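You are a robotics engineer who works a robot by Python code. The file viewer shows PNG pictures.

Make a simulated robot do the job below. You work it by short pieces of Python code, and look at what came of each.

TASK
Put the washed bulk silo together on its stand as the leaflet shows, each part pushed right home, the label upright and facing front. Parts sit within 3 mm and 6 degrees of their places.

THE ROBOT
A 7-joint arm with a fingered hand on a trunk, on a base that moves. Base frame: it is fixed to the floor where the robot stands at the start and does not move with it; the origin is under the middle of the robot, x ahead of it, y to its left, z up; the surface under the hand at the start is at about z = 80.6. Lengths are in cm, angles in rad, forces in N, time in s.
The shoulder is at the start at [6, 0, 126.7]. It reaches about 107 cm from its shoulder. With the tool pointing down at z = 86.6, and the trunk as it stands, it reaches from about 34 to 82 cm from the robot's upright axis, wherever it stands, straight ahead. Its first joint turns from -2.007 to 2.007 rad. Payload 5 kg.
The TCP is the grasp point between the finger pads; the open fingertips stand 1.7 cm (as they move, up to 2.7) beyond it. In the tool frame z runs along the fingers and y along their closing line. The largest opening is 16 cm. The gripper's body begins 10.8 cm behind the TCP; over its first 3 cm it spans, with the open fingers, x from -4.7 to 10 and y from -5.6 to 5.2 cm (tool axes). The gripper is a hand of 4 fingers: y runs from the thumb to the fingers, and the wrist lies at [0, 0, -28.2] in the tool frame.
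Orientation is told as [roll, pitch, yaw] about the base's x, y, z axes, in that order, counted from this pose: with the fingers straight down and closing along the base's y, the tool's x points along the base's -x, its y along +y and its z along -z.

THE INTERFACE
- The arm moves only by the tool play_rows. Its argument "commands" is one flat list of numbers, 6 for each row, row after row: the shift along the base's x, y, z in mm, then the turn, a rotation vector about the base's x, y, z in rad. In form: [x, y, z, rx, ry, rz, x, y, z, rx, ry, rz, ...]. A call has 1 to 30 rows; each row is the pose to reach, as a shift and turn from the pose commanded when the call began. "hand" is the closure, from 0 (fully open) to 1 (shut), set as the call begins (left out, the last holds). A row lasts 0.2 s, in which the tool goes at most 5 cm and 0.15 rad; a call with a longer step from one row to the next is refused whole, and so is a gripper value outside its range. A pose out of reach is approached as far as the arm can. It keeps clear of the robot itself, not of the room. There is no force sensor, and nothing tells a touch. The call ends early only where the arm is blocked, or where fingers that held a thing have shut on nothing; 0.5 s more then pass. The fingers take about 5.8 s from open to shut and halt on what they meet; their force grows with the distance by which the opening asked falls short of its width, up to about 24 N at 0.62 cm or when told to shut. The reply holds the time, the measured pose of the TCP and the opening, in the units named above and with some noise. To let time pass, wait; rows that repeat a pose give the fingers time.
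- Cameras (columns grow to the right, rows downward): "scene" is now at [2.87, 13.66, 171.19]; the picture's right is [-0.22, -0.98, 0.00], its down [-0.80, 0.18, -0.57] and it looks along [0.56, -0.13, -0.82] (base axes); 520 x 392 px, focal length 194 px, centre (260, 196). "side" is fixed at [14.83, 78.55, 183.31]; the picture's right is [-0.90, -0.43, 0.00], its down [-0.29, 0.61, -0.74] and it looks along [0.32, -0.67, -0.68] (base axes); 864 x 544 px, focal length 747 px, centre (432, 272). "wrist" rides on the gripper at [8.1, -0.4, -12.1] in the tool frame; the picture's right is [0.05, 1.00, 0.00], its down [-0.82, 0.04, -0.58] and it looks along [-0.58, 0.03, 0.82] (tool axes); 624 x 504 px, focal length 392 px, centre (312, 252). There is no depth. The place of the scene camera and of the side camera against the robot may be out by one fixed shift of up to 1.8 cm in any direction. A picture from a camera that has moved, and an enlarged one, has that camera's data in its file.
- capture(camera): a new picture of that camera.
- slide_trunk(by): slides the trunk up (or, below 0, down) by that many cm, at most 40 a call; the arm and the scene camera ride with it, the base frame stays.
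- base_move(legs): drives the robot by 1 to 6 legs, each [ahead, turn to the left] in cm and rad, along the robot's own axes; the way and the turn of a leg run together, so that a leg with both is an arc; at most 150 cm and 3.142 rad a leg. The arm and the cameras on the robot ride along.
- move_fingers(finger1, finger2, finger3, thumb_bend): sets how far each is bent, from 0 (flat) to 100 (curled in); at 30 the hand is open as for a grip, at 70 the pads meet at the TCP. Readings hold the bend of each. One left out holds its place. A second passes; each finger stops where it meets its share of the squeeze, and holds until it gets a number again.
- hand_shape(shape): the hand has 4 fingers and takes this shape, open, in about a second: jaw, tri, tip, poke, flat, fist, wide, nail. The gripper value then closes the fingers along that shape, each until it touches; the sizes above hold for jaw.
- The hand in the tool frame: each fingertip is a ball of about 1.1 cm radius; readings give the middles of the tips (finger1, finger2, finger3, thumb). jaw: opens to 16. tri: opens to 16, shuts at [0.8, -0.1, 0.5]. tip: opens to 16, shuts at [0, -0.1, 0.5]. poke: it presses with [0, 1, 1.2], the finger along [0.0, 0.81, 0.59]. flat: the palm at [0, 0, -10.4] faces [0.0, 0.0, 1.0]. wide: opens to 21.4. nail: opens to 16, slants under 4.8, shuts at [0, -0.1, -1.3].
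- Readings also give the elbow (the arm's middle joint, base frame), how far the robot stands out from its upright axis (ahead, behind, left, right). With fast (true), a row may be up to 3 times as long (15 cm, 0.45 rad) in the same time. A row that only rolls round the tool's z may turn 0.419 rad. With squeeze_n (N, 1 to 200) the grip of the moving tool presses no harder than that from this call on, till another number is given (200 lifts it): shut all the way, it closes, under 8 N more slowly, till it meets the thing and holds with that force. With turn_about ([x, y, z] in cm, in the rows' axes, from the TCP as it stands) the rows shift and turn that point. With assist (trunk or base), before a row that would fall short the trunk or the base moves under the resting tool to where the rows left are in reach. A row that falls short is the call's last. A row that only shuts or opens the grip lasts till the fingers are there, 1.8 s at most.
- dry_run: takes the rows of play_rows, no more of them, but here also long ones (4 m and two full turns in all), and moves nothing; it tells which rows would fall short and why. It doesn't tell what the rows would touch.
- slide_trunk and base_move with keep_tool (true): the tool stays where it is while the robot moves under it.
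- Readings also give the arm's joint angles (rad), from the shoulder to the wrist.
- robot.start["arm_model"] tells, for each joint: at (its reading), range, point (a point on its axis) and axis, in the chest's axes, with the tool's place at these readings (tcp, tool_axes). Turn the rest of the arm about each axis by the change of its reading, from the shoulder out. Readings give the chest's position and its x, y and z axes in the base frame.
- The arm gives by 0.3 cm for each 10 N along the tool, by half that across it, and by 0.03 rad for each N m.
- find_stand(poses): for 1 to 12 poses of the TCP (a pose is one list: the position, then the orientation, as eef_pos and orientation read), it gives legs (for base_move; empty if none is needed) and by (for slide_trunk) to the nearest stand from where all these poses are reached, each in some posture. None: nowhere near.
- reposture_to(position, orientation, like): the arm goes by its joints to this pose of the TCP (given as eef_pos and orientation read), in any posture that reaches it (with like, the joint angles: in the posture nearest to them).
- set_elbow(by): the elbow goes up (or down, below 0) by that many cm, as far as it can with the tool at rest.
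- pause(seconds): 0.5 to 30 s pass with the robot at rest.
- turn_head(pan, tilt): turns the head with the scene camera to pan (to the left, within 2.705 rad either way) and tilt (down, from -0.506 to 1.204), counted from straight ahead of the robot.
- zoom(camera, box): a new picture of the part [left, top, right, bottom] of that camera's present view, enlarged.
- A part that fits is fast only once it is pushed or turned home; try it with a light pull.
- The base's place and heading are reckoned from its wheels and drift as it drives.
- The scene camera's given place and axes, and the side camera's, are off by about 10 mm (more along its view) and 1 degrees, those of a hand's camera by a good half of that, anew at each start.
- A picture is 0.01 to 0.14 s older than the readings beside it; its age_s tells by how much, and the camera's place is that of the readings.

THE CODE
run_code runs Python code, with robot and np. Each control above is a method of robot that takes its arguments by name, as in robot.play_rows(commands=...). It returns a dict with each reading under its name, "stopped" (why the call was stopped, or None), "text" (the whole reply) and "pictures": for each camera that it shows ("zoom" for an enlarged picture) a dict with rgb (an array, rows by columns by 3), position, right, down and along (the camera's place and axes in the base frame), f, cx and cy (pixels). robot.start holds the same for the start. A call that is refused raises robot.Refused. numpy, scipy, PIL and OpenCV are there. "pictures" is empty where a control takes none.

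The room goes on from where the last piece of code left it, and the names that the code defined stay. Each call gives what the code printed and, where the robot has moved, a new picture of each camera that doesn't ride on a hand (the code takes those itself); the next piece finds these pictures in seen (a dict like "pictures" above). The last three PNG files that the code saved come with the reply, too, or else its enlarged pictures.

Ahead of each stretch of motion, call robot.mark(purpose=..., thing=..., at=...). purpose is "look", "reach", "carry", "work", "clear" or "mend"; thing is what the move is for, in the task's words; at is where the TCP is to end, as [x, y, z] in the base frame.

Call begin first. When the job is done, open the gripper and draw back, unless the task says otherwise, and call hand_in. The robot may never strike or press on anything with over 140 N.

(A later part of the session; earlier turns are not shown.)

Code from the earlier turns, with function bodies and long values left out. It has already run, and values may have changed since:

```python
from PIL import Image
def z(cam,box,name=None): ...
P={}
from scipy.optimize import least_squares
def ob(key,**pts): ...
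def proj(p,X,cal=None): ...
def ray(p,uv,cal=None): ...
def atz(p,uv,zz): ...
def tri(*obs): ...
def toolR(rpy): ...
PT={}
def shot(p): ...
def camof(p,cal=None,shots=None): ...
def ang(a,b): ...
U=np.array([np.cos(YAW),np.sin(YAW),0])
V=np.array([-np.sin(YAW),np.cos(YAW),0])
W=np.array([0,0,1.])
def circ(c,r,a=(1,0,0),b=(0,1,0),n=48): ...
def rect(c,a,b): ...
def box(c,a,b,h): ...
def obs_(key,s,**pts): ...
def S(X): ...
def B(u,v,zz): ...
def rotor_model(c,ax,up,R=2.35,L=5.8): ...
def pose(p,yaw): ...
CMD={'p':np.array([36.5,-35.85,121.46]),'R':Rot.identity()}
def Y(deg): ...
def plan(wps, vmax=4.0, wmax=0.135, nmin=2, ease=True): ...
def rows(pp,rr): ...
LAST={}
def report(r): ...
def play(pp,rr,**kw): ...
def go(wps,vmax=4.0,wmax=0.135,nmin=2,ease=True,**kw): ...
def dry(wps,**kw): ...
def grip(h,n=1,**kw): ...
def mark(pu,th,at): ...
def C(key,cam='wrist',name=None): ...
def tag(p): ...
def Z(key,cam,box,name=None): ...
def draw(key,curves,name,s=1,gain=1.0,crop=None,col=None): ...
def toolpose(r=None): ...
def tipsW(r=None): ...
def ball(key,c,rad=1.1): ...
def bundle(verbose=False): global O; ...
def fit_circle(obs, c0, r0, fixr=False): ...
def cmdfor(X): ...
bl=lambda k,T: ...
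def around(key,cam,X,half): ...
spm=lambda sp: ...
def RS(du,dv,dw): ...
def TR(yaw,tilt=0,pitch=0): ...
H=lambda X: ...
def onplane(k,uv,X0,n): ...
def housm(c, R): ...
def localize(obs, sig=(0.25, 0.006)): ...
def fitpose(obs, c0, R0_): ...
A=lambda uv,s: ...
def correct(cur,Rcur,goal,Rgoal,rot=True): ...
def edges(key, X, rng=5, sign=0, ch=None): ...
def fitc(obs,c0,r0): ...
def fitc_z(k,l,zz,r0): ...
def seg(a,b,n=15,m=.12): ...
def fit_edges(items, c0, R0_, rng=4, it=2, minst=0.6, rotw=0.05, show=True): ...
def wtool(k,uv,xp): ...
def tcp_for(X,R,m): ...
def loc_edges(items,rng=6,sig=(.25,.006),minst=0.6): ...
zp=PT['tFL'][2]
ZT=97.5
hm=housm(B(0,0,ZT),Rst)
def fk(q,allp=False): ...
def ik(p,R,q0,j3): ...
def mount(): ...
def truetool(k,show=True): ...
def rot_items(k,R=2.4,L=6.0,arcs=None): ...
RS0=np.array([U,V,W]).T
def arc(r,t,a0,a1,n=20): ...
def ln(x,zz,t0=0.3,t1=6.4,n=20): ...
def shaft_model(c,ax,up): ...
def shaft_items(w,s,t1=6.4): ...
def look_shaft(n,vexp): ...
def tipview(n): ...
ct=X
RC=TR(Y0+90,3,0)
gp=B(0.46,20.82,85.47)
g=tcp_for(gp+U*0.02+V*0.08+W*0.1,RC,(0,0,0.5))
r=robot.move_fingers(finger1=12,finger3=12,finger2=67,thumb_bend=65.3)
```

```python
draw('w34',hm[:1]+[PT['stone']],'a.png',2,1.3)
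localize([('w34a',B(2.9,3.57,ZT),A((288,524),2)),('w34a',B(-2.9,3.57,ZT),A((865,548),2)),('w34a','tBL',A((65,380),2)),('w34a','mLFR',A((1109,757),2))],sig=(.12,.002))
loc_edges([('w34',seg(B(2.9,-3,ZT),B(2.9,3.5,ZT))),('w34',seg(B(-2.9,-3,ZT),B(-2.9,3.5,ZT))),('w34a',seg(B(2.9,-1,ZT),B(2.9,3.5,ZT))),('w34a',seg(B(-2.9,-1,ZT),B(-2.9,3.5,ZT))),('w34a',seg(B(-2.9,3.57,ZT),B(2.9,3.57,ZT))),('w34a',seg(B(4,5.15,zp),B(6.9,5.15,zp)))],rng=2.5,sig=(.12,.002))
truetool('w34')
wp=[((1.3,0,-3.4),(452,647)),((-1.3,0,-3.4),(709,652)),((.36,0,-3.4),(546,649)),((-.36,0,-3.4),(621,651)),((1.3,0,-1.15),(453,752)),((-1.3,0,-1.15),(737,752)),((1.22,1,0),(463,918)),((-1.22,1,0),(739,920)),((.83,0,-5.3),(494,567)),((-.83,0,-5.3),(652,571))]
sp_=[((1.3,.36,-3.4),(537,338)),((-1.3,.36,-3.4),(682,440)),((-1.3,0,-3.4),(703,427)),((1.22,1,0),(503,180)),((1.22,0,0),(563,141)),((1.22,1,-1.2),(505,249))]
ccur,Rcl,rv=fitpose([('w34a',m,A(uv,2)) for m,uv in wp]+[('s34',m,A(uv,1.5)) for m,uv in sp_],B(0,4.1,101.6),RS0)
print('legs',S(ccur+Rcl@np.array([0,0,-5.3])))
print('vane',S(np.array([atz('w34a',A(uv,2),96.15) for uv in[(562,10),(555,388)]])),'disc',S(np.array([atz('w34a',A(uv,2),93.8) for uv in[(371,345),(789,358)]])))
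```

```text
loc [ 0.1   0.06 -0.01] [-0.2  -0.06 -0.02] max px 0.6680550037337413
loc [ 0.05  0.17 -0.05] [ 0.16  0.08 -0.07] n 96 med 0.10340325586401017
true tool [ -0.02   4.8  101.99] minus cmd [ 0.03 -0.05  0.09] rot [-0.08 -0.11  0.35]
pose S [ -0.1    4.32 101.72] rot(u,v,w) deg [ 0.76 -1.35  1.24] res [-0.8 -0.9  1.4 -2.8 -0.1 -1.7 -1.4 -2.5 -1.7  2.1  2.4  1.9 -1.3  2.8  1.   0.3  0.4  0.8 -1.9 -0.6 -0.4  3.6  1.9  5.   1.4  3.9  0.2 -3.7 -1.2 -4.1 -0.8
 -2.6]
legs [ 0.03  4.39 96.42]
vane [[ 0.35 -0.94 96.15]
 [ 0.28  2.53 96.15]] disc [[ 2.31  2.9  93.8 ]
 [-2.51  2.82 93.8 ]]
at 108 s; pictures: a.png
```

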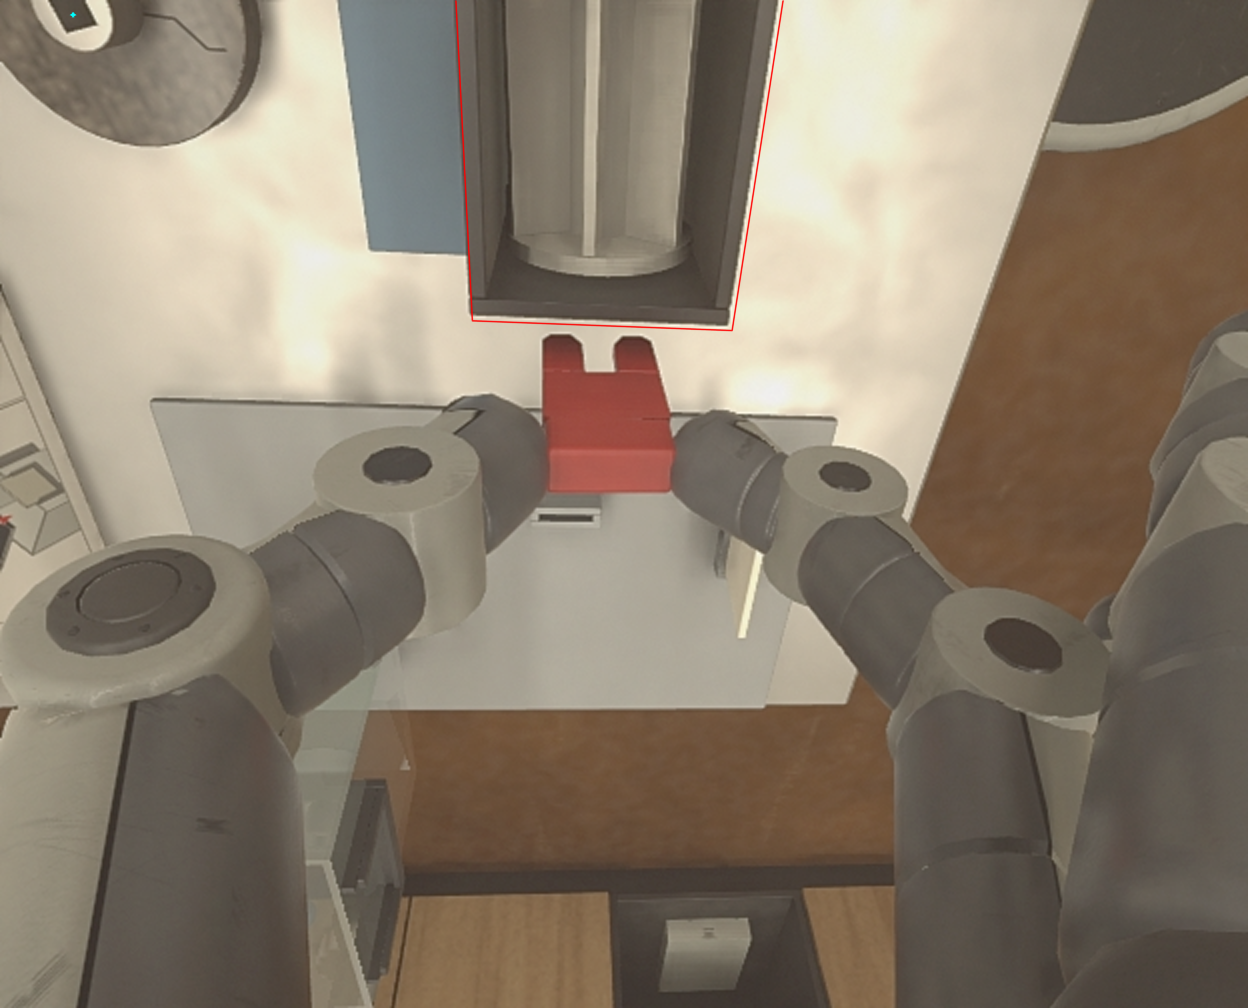

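```python
def clipobs(h,L,t,hh):
    wp=[((1.3,0,-h),(452,647)),((-1.3,0,-h),(709,652)),((.38,0,-h),(546,649)),((-.38,0,-h),(621,651)),((1.3,0,-hh),(453,752)),((-1.3,0,-hh),(737,752)),((1.22,1,-.03),(463,918)),((-1.22,1,-.03),(739,920)),((.83,0,-L),(494,567)),((-.83,0,-L),(652,571))]
    sp_=[((1.3,t,-h),(537,338)),((-1.3,t,-h),(682,440)),((-1.3,0,-h),(703,427)),((1.22,1,-.03),(503,180)),((1.22,0,-.03),(563,141)),((1.22,1,-hh),(505,249)),((-1.05,t,-L),(671,542)),((.62,t,-L),(575,472))]
    return [('w34a',m,A(uv,2)) for m,uv in wp]+[('s34',m,A(uv,1.5)) for m,uv in sp_]
def res(x):
    R=RS(*x[3:6]).as_matrix()@RS0
    return np.concatenate([proj(k,B(0,4.3,101.7)+x[:3]+R@np.array(m))-uv for k,m,uv in clipobs(*x[6:])])
so=least_squares(res,np.r_[np.zeros(6),3.3,5.3,.36,1.15]);print(so.x[6:],np.abs(so.fun).max())
CD=so.x[6:]
ccur,Rcl,rv=fitpose(clipobs(*CD),B(0,4.1,101.6),RS0);print('legs',S(ccur+Rcl@np.array([0,0,-CD[1]])))
def clip_model(c,R):
    h,L,t,hh=CD;f=lambda l:np.array(l)@R.T+c
    return [f([(1.3,t,-hh),(1.3,t,-L+.4),(1.05,t,-L),(.62,t,-L),(.38,t,-L+.4),(.38,t,-h),(-.38,t,-h),(-.38,t,-L+.4),(-.62,t,-L),(-1.05,t,-L),(-1.3,t,-L+.4),(-1.3,t,-hh)]),f([(1.22,0,0),(1.22,1,0),(-1.22,1,0),(-1.22,0,0),(1.22,0,0)])]
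```

```text
[3.23 5.18 0.37 1.21] 2.277807508012984
pose S [ -0.11   4.35 101.67] rot(u,v,w) deg [ 0.14 -1.56  0.38] res [-0.6  0.5  2.3  0.1 -0.6  0.2  0.3 -0.2 -0.9 -1.   2.   0.4 -1.2  0.4  0.2 -0.6  0.4  0.3 -1.7 -0.1  0.1 -1.1  1.   1.6  1.2  0.2 -0.1  0.2 -1.  -0.4 -0.8
 -0.  -1.4 -0.7  0.6  0.5]
legs [ 0.03  4.36 96.48]
at 108 s; pictures: none, as the robot has not moved
```

```python
pg,Rg=correct(ccur,Rcl,B(-0.02,3.68,96.2+CD[1]),RS0)
go([(pg,Rg),(pg-W*1.5,Rg)],vmax=0.5)
C('w35');around('s35','side',B(0,4,96.5),50);Z('w35a','wrist',[170,40,450,266])
cm=clip_model(B(-0.02,3.68,94.7+CD[1]),RS0)
draw('w35a',[],'a.png',2,1.4);draw('s35',cm,'b.png',1.5,1.4,col=(0,255,255))
```

```text
stop None | S [  0.12   4.24 100.03] err(S) [ 0.07  0.06 -0.08] rot err deg [-0.03 -0.21  0.1 ] open 12.03 t 110.0
   tips [[2.94, 10.91, -0.28], [-0.01, 2.17, 0.8], [-2.98, 11.22, -0.46], [0.05, -2.33, 0.55]] bend [14.0, 64.0, 11.0, 66.0] q [0.646, 0.838, 0.909, 1.857, -1.07, 1.098, -2.468] chest [0.0, 0.06, 126.62]
at 110 s; pictures: scene, side, a.png, b.png
```

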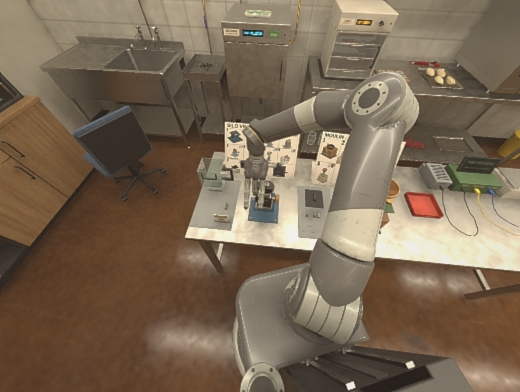

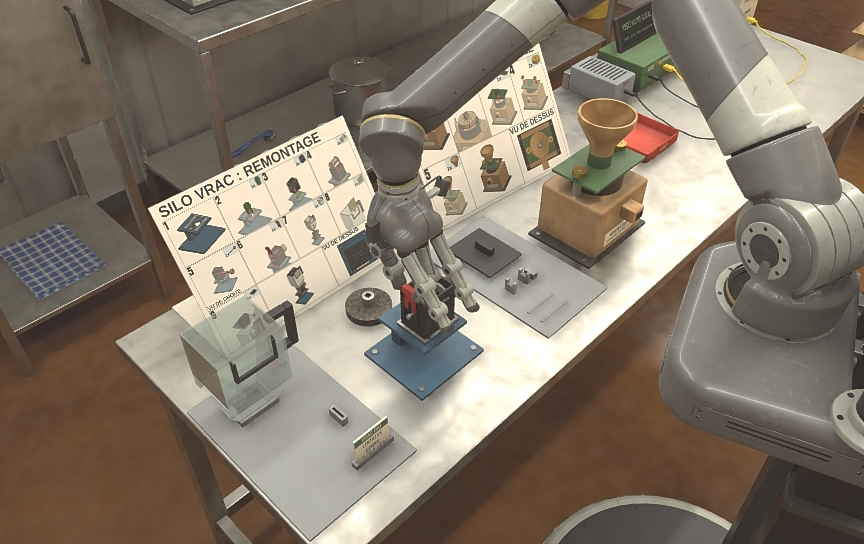

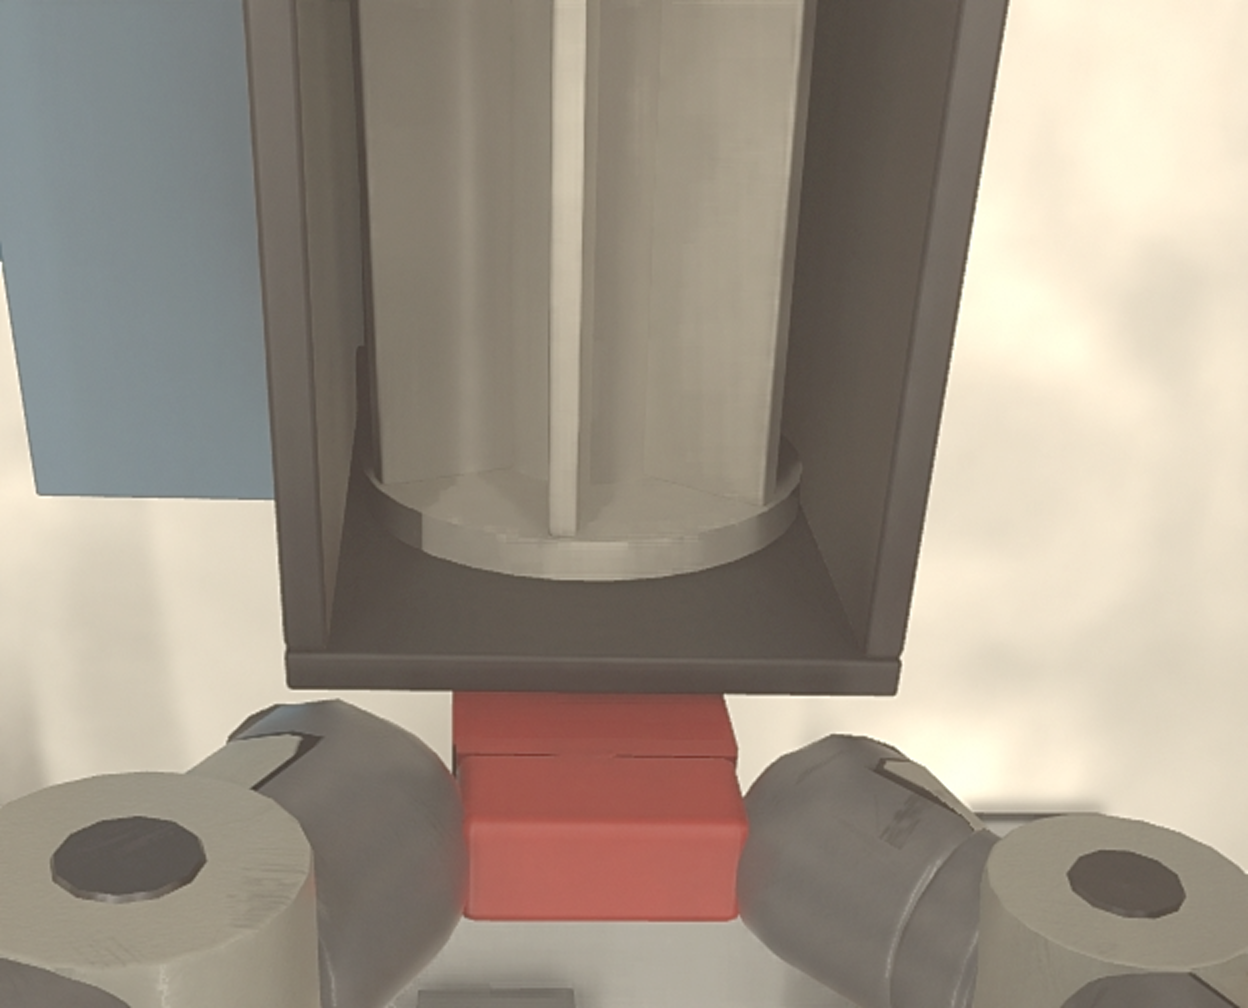

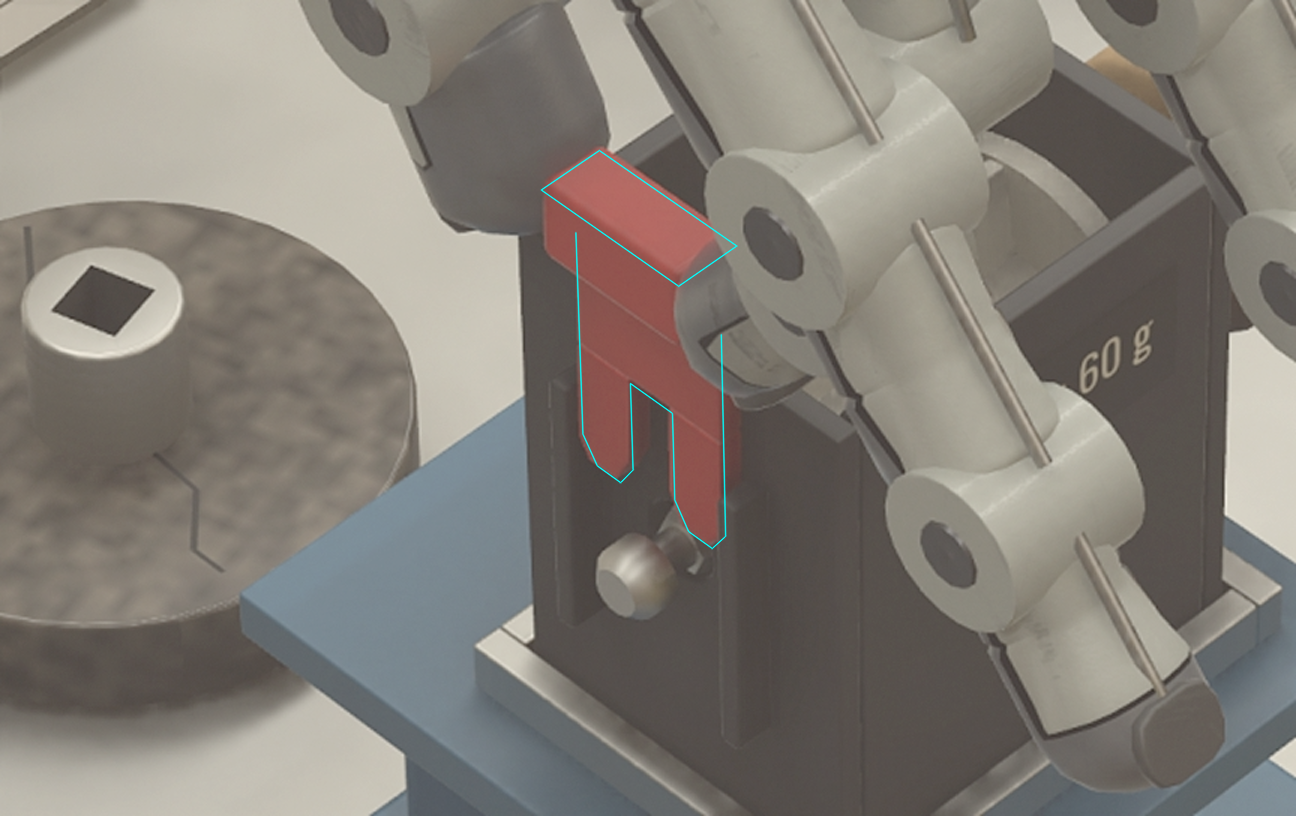

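```python
piv=B(0,3.87,94.7)
D=RS(-4,0,0)
print(D.apply(W)@V)
p1=piv+D.apply(CMD['p']-piv)-W*1.4-V*0.02
go([(p1,D*CMD['R'])],vmax=0.4,wmax=0.03)
around('s36','side',B(0,4,96.5),50);draw('s36',[],'a.png',1.2,1.4)
```

```text
0.06975647374412529
stop None | S [ 0.17  4.48 99.2 ] err(S) [ 0.11 -0.06  0.52] rot err deg [-0.22 -0.87 -0.24] open 11.98 t 111.7
   tips [[2.94, 10.91, -0.28], [-0.01, 2.17, 0.8], [-3.07, 11.56, -0.76], [0.01, -2.3, 0.27]] bend [14.0, 64.0, 8.0, 64.0] q [0.572, 0.848, 0.871, 1.833, -1.129, 1.147, -2.412] chest [-0.18, 0.11, 126.65]
at 112 s; pictures: scene, side, a.png
```

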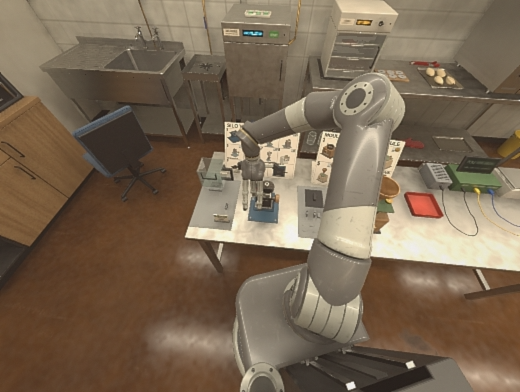

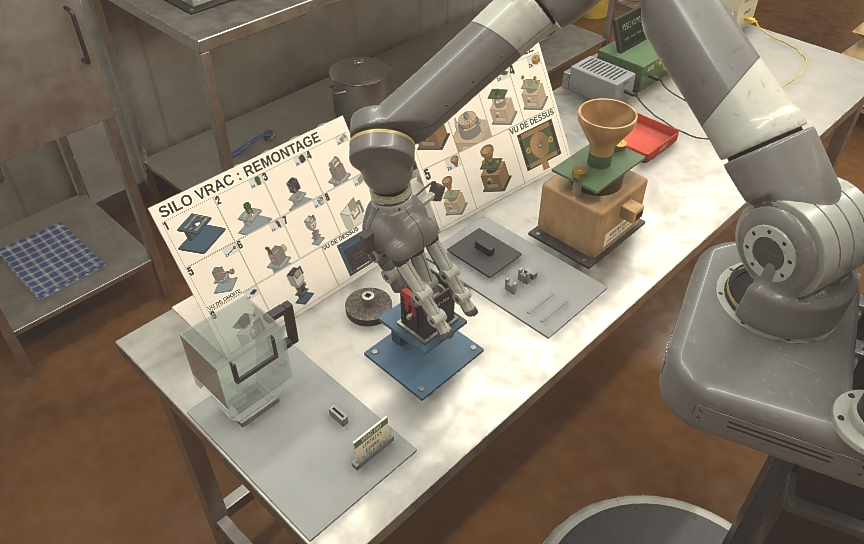

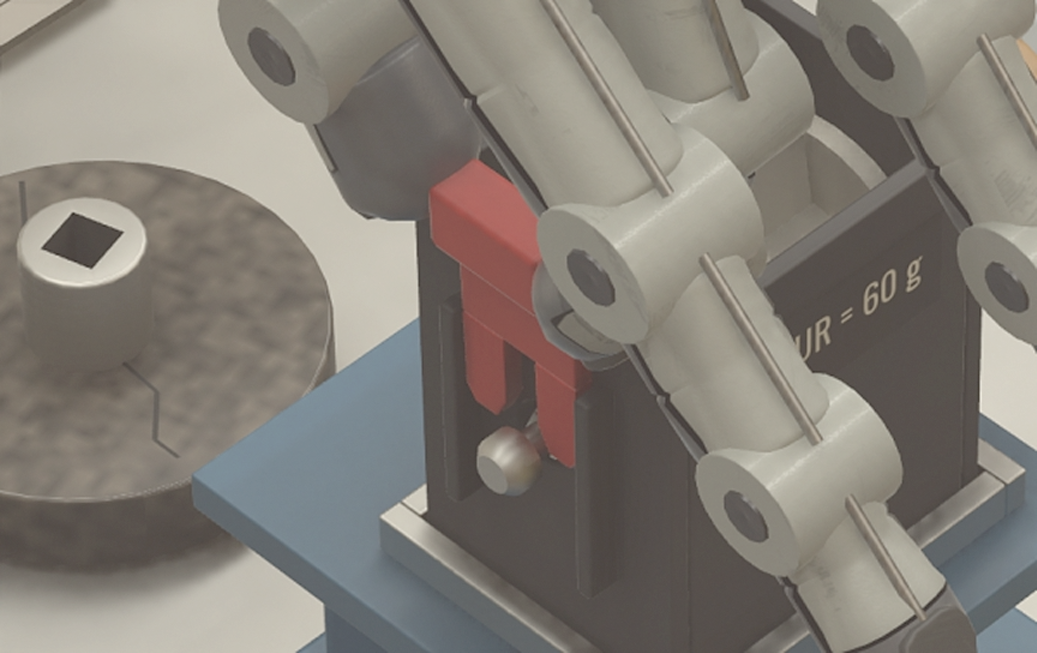

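```python
C('w36');Z('w36a','wrist',[170,110,450,336]);around('s36b','side',B(0,4,96),36);around('c36','scene',B(0,4,97.5),43)
draw('w36a',[],'a.png',2,1.4);draw('s36b',[],'b.png',1.5,1.4)
```

```text
at 112 s; pictures: a.png, b.png
```

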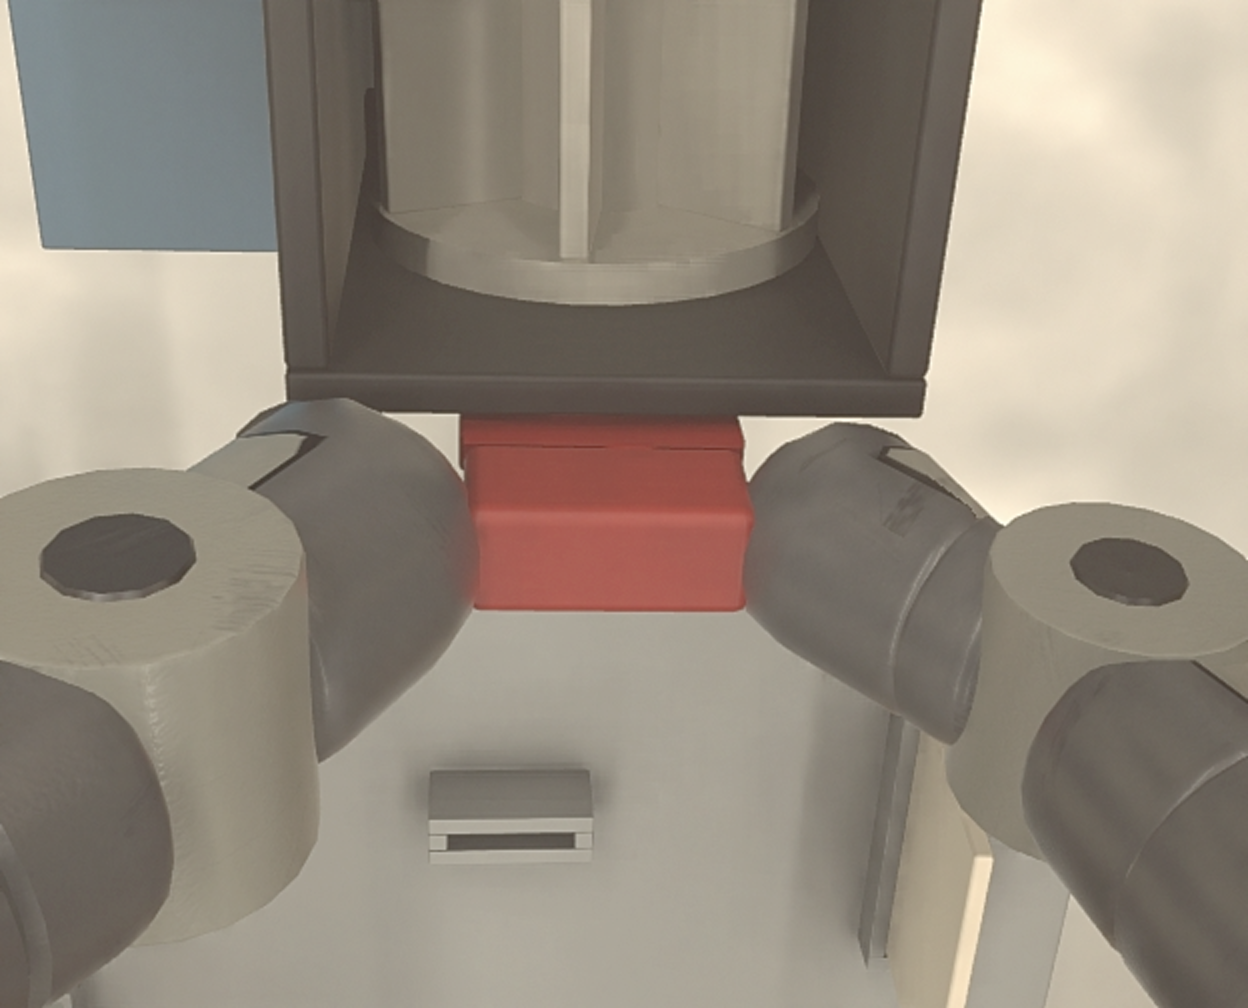

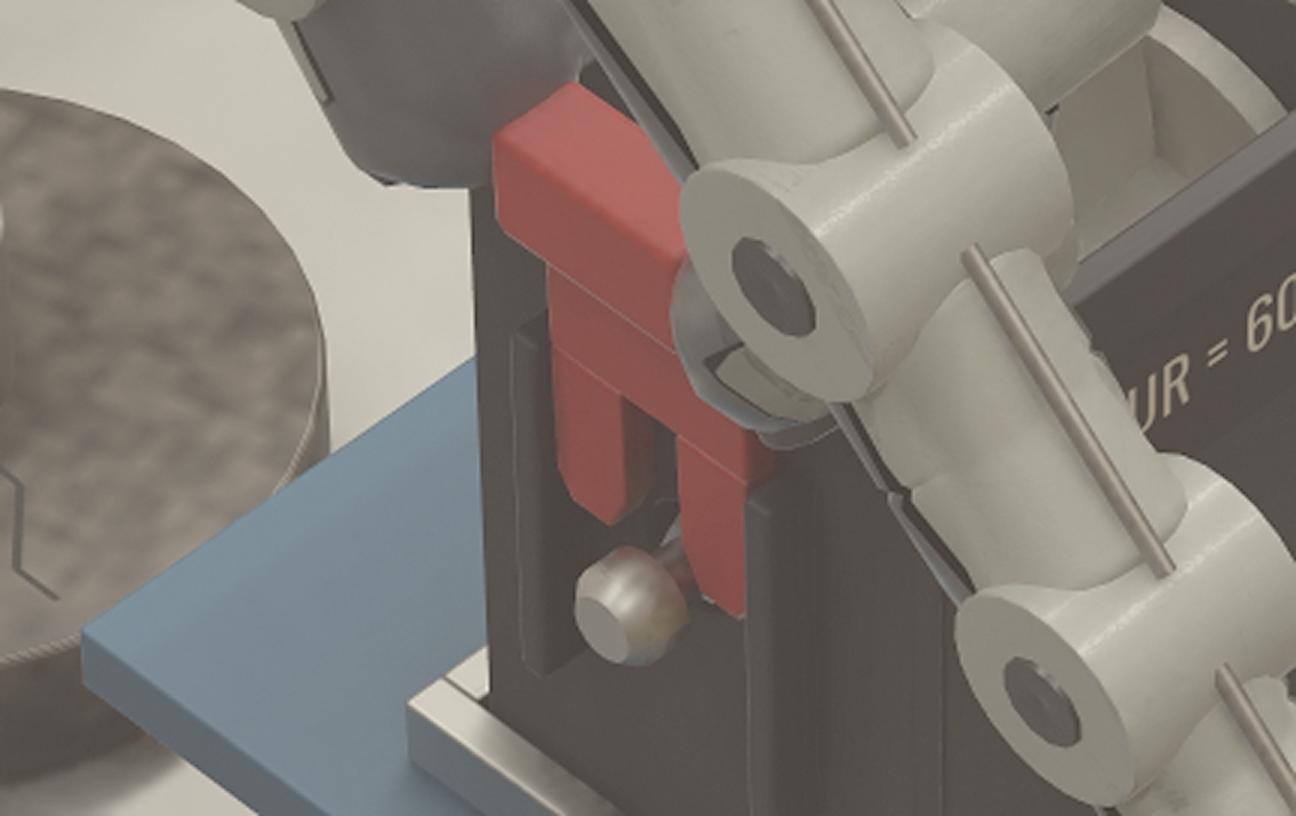

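```python
print(S(CMD['p']))
print({k:LAST[k] for k in LAST if k not in ('text','pictures')})
```

```text
[ 0.05  4.54 98.68]
{'stopped': None, 'clock': 111.7, 'eef_pos': [57.04, 3.17, 99.2], 'orientation': [0.064, 0.076, 1.229], 'opening': 11.98, 'shape': 'fingers', 'bend': [14.0, 64.0, 8.0, 64.0], 'fingertips': [[2.94, 10.91, -0.28], [-0.01, 2.17, 0.8], [-3.07, 11.56, -0.76], [0.01, -2.3, 0.27]], 'joint angles': [0.572, 0.848, 0.871, 1.833, -1.129, 1.147, -2.412], 'elbow': [33.39, -14.31, 150.61], "joints allow a turn about the tool's z of": [6.283, -0.524], 'trunk travel left (down, up)': [-87.6, 11.4], 'robot x, y, heading': [-0.02, -0.12, -0.003], 'stands out': [65.4, 30.2, 34.5, 34.5], 'chest position': [-0.18, 0.11, 126.65], 'chest axes': [[1.0, -0.0001, 0.0009], [0.0001, 1.0, 0.0002], [-0.0009, -0.0002, 1.0]], 'head pan, tilt': [-0.222, 0.962]}
at 112 s; pictures: none, as the robot has not moved
```

```python
C('k10',name='a.png')
around('k11','side',B(0,4,96),45); Image.fromarray(P['k11']['rgb']).save('b.png')
around('k12','wrist',B(0,4,97),110); Image.fromarray(P['k12']['rgb']).save('c.png')
print(S(tipsW()[1]),S(tipsW()[3]))
```

```text
[-2.05  4.46 98.54] [ 2.44  4.41 98.79]
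at 112 s; pictures: a.png, b.png, c.png
```

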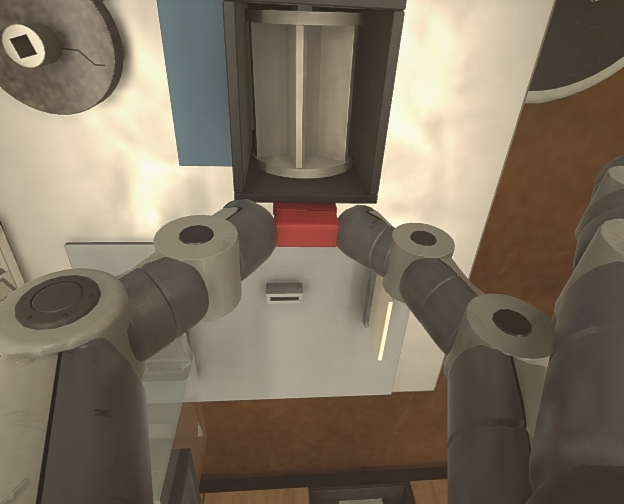

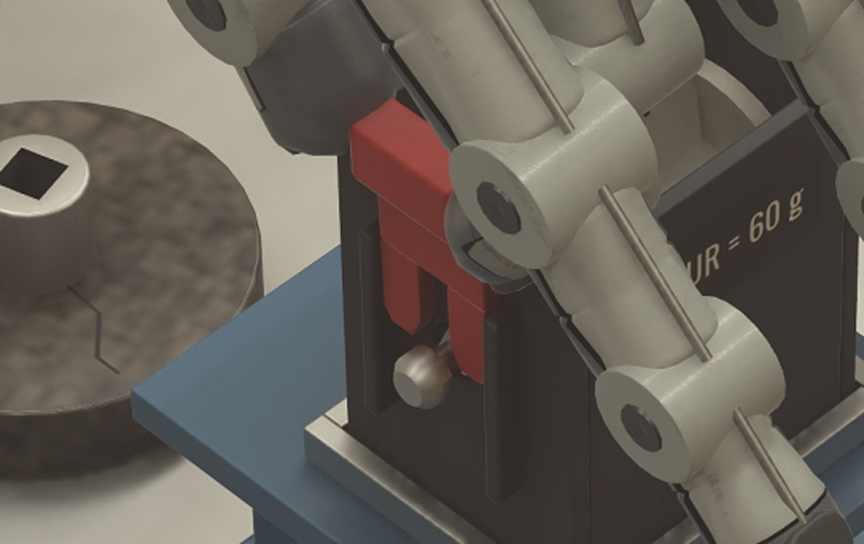

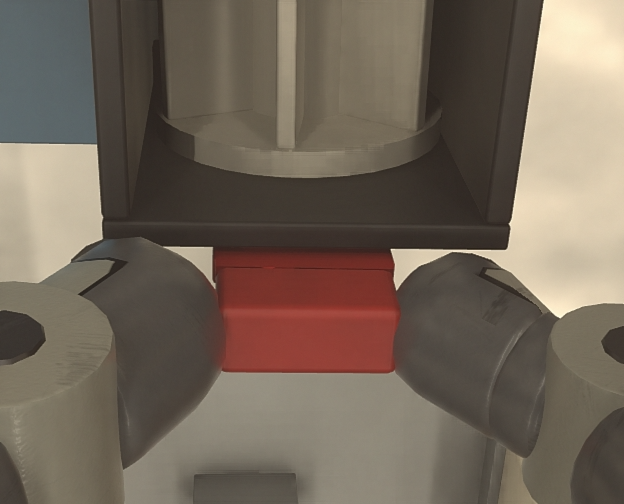

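```python
loc_edges([('k10',seg(B(-2.9,3.57,ZT),B(-2.9,-3,ZT))),('k10',seg(B(2.9,3.3,ZT),B(2.9,-3,ZT))),('k12',seg(B(-2.9,3.57,ZT),B(-1.5,3.57,ZT)))])
c,R,a=fitpose([('k12',(1.22,0,0),(219,312)),('k12',(-1.22,0,0),(399,312)),('k12',(1.22,1,0),(221,371)),('k12',(-1.22,1,0),(396,372)),
 ('k11',(1.22,0,0),(392,98)),('k11',(1.22,1,0),(351,127)),('k11',(1.22,1,-1.21),(352,167)),('k11',(1.05,.37,-5.18),(398,325)),('k11',(.62,.37,-5.18),(414,335)),('k11',(.38,.37,-3.23),(418,262))],B(0,3.9,99.1),RS0)
print('leg tip flat face',S(c+R@[0,0,-5.18]))
draw('k11',clip_model(c,R),'a.png',1,1.3);draw('k12',clip_model(c,R)+hm,'b.png',1,1.3)
truetool('k10')
```

```text
loc [ 0.05  0.1  -0.14] [-0.25  0.11 -0.15] n 51 med 0.07618633260569296
pose S [ 0.04  3.89 99.31] rot(u,v,w) deg [-2.08  1.5  -0.62] res [ 0.5 -7.2  8.4 -2.1 -2.  -1.1  4.   2.1 -5.9 -4.8 -7.9 -3.4 -3.7  7.5 -0.1 -2.5  0.9 -0.4 -1.   0.4]
leg tip flat face [-0.09  3.7  94.13]
true tool [ 0.22  4.49 99.39] minus cmd [ 0.17 -0.04  0.71] rot [-0.01 -0.8  -0.05]
at 112 s; pictures: a.png, b.png
```

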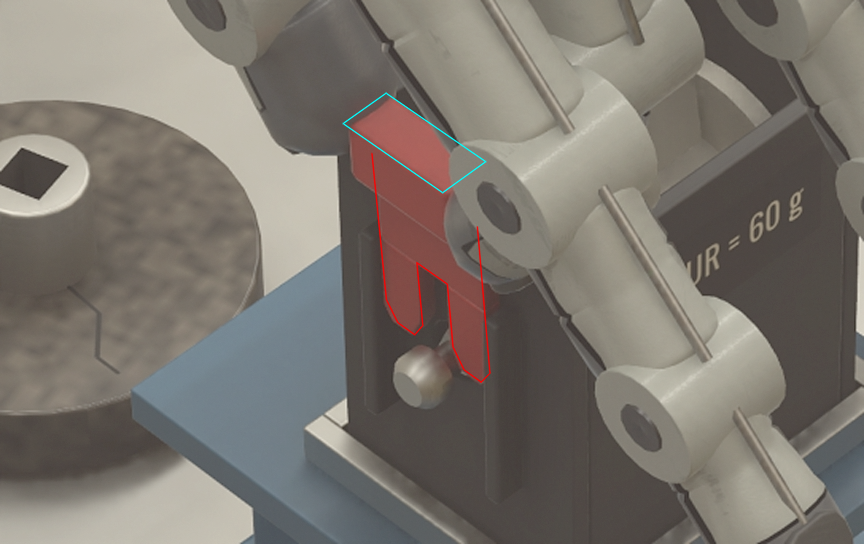

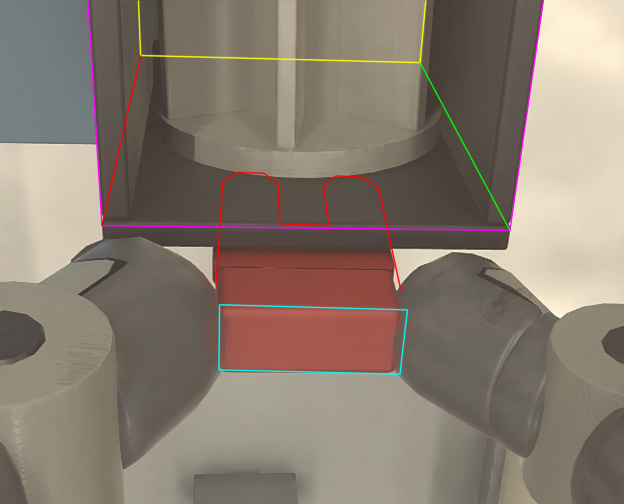

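```python
p0=S(CMD['p']);R_0=CMD['R']
mark('carry','red clip',B(p0[0],5.1,98.5))
r=go([(B(p0[0],4.72,99.25),RS(-2,0,0)*R_0),(B(p0[0],5.1,99.15),RS(-6,0,0)*R_0),(B(p0[0],5.12,98.5),None)],vmax=0.35,wmax=0.04)
C('k13');around('k14','side',B(0,4,96),45); Image.fromarray(P['k14']['rgb']).save('b.png')
around('k15','wrist',B(0,4,97),110); Image.fromarray(P['k15']['rgb']).save('c.png')
print(S(tipsW()[1]),S(tipsW()[3]))
```

```text
stop None | S [ 0.05  5.18 98.5 ] err(S) [-0.    0.06  0.  ] rot err deg [-0.06  0.2   0.12] open 12.24 t 113.5
   tips [[2.94, 10.91, -0.28], [0.0, 1.96, 0.79], [-3.0, 11.72, -0.83], [0.03, -2.52, 0.52]] bend [14.0, 65.0, 7.0, 64.0] q [0.456, 0.869, 0.806, 1.77, -1.173, 1.25, -2.407] chest [-0.1, 0.07, 126.5]
[-1.97  5.08 97.88] [ 2.52  5.01 97.79]
at 114 s; pictures: scene, side, b.png, c.png
```

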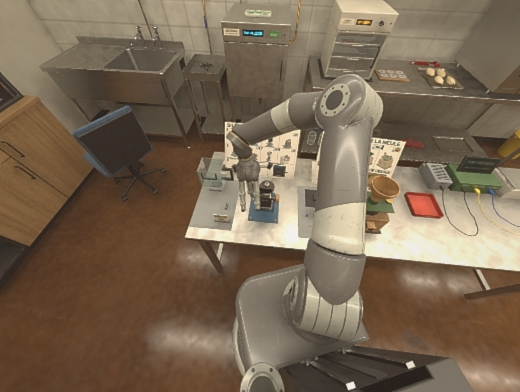

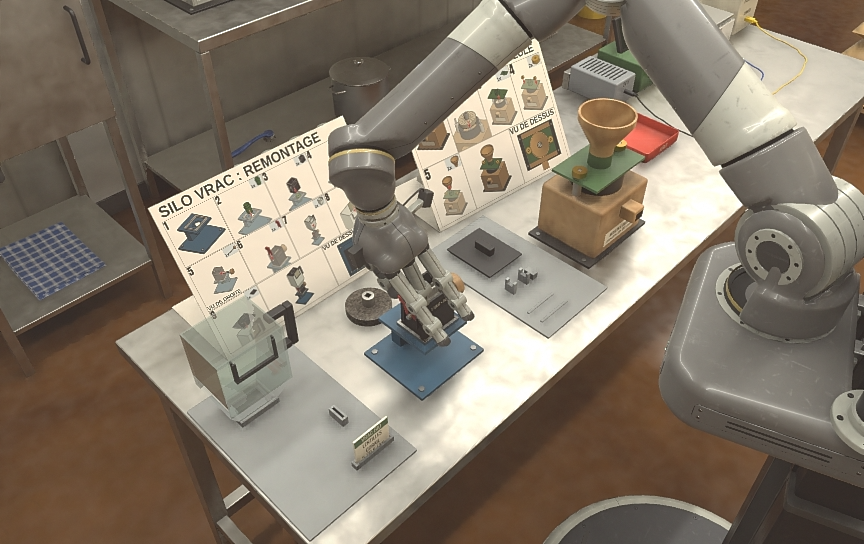

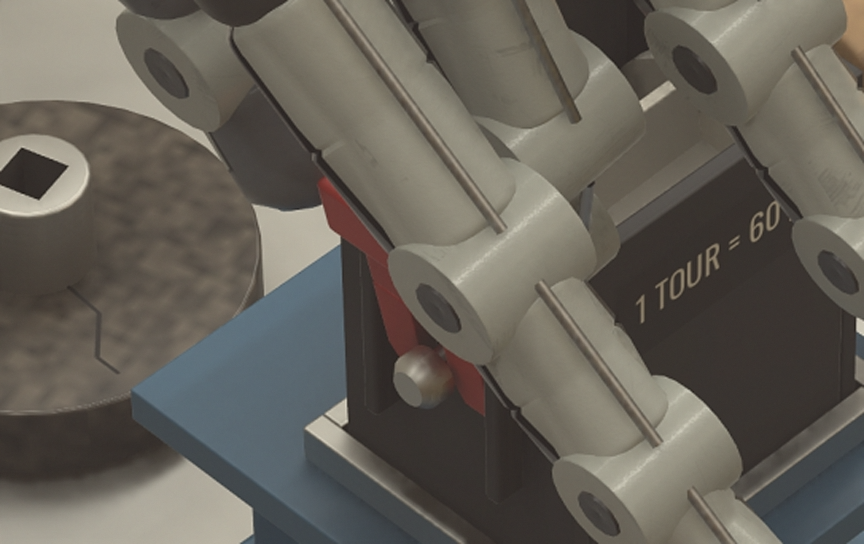

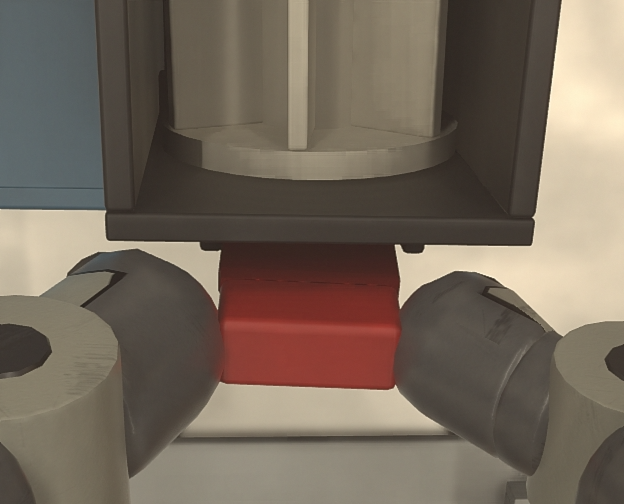

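```python
mark('clear','red clip',CMD['p'])
r=robot.move_fingers(finger2=60,thumb_bend=58);report(r)
C('k16');around('k17','side',B(0,4,96),45); Image.fromarray(P['k17']['rgb']).save('b.png')
around('k18','wrist',B(0,4,97),110); Image.fromarray(P['k18']['rgb']).save('c.png')
print(S(tipsW()[1]),S(tipsW()[3]))
```

```text
stop None | S [ 0.1   5.16 98.5 ] err(S) [0.05 0.04 0.  ] rot err deg [-0.06  0.09  0.14] open 13.45 t 114.8
   tips [[2.94, 10.91, -0.28], [-0.03, 2.73, 0.59], [-2.96, 11.59, -0.71], [0.05, -3.86, 0.41]] bend [14.0, 62.0, 8.0, 58.0] q [0.456, 0.869, 0.806, 1.77, -1.173, 1.25, -2.407] chest [-0.09, 0.06, 126.5]
[-2.67  5.14 98.13] [ 3.91  4.97 97.8 ]
at 115 s; pictures: scene, side, b.png, c.png
```

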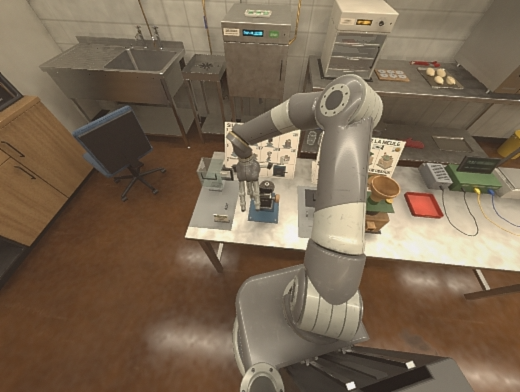

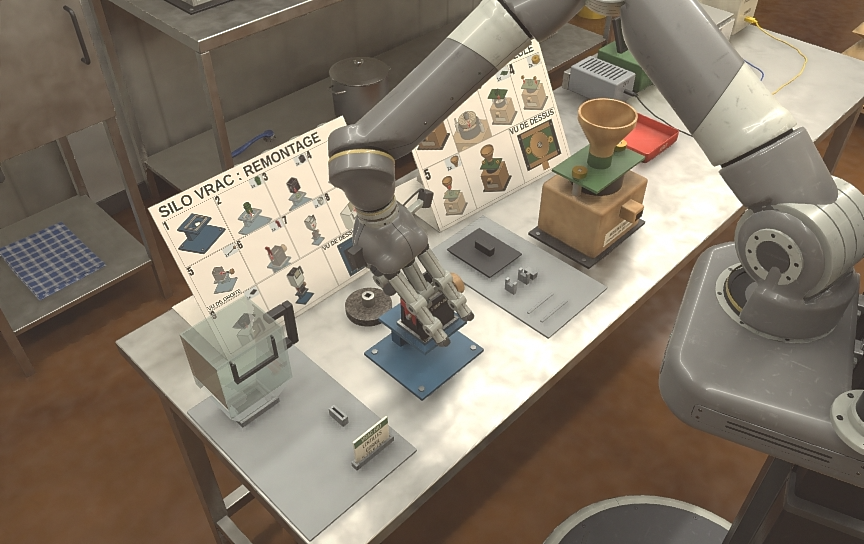

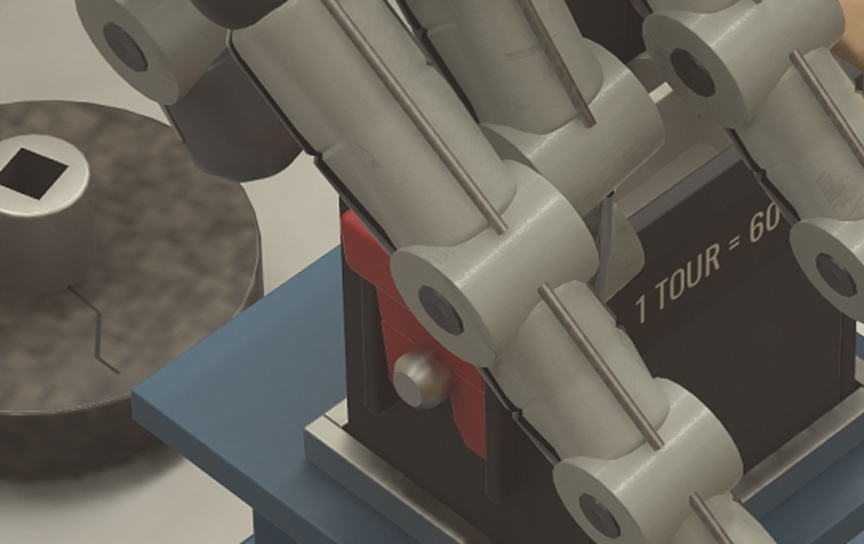

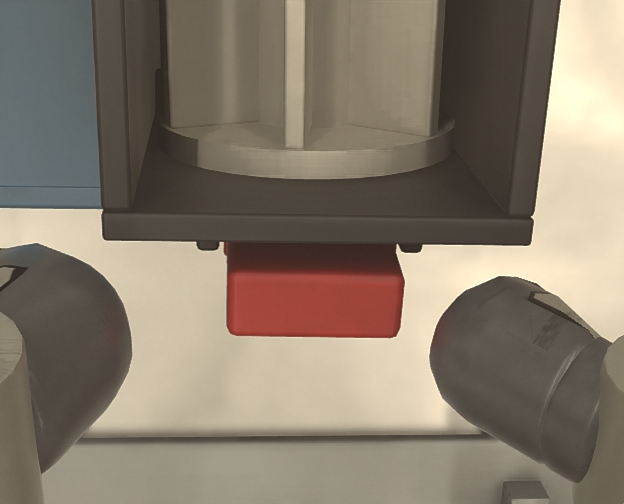

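```python
localize([('k18',B(2.9,3.57,ZT),(103,240)),('k18',B(-2.9,3.57,ZT),(532,246)),('k18',B(2.9,3.18,ZT),(102,211)),('k18',B(-2.9,3.18,ZT),(534,216))])
c,R,a=fitpose([('k18',(1.22,0,0),(226,273)),('k18',(-1.22,0,0),(405,275)),('k18',(1.22,1,0),(227,336)),('k18',(-1.22,1,0),(401,338)),
 ('k17',(1.22,1,0),(339,218)),('k17',(1.22,1,-1.21),(346,262)),('k17',(-1.05,.37,-5.18),(483,459)),('k17',(-.62,.37,-5.18),(468,449))],B(0,3.9,97.5),RS0)
print('leg tip flat face',S(c+R@[0,0,-5.18]),'slot top',S(c+R@[0,0.18,-3.23]))
draw('k17',clip_model(c,R),'a.png',1,1.3);draw('k18',clip_model(c,R),'b.png',1,1.3)
truetool('k16')
```

```text
loc [-0.06 -0.08 -0.06] [ 0.14 -0.06 -0.03] max px 1.2252783966366112
pose S [ 0.04  4.07 97.31] rot(u,v,w) deg [-4.49  1.09  0.25] res [ 2.  -0.8 -1.1 -0.8  1.3  1.4 -2.3  0.5  0.  -2.1  0.   1.9  1.3  0.9 -1.  -1.2]
leg tip flat face [-0.06  3.67 92.14] slot top [-0.03  4.   94.07]
true tool [ 0.19  4.96 98.55] minus cmd [ 0.13 -0.16  0.05] rot [-0.29 -0.03  0.24]
at 115 s; pictures: a.png, b.png
```

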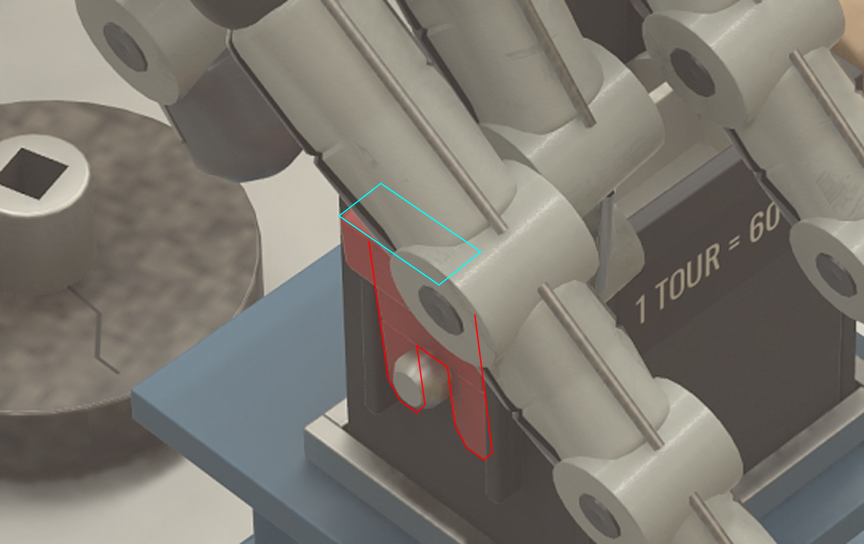

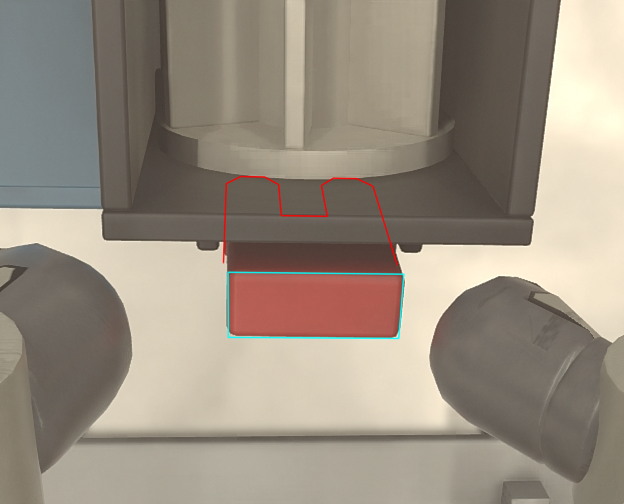

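```python
mark('work','red clip',B(-3.9,5.05,99.0))
r=go([(B(-0.4,5.25,99.6),None),(B(-2.2,5.35,100.05),None),(B(-3.8,5.38,99.8),None),(B(-3.9,5.36,99.3),None)],vmax=1.0)
r=go([(B(-3.9,5.05,99.08),None)],vmax=0.2)
C('k19');around('k20','side',B(0,4,96),45); Image.fromarray(P['k20']['rgb']).save('b.png')
around('k21','wrist',B(0,4,97),110); Image.fromarray(P['k21']['rgb']).save('c.png')
print(S(tipsW()[1]),S(tipsW()[3]))
draw('k20',clip_model(B(0,3.7,97.3),RS0),'a.png',1,1.3)
```

```text
stop None | S [-3.71  5.51 99.3 ] err(S) [0.19 0.15 0.  ] rot err deg [-0.06  0.09  0.14] open 13.5 t 116.8
   tips [[2.94, 10.91, -0.28], [0.03, 2.97, 0.68], [-3.04, 11.97, -0.93], [0.05, -3.86, 0.41]] bend [14.0, 60.0, 5.0, 58.0] q [0.471, 0.806, 0.836, 1.89, -1.147, 1.201, -2.325] chest [-0.09, 0.05, 126.5]
stop None | S [-3.64  5.13 99.2 ] err(S) [0.26 0.08 0.12] rot err deg [ 0.11 -0.25  0.38] open 13.57 t 117.7
   tips [[2.94, 10.91, -0.28], [0.03, 2.97, 0.68], [-3.02, 11.93, -0.98], [0.01, -3.92, 0.35]] bend [14.0, 60.0, 5.0, 57.0] q [0.476, 0.801, 0.836, 1.899, -1.148, 1.192, -2.321] chest [-0.11, 0.06, 126.5]
[-6.65  5.02 98.75] [ 0.24  5.01 98.57]
at 118 s; pictures: scene, side, b.png, c.png, a.png
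```

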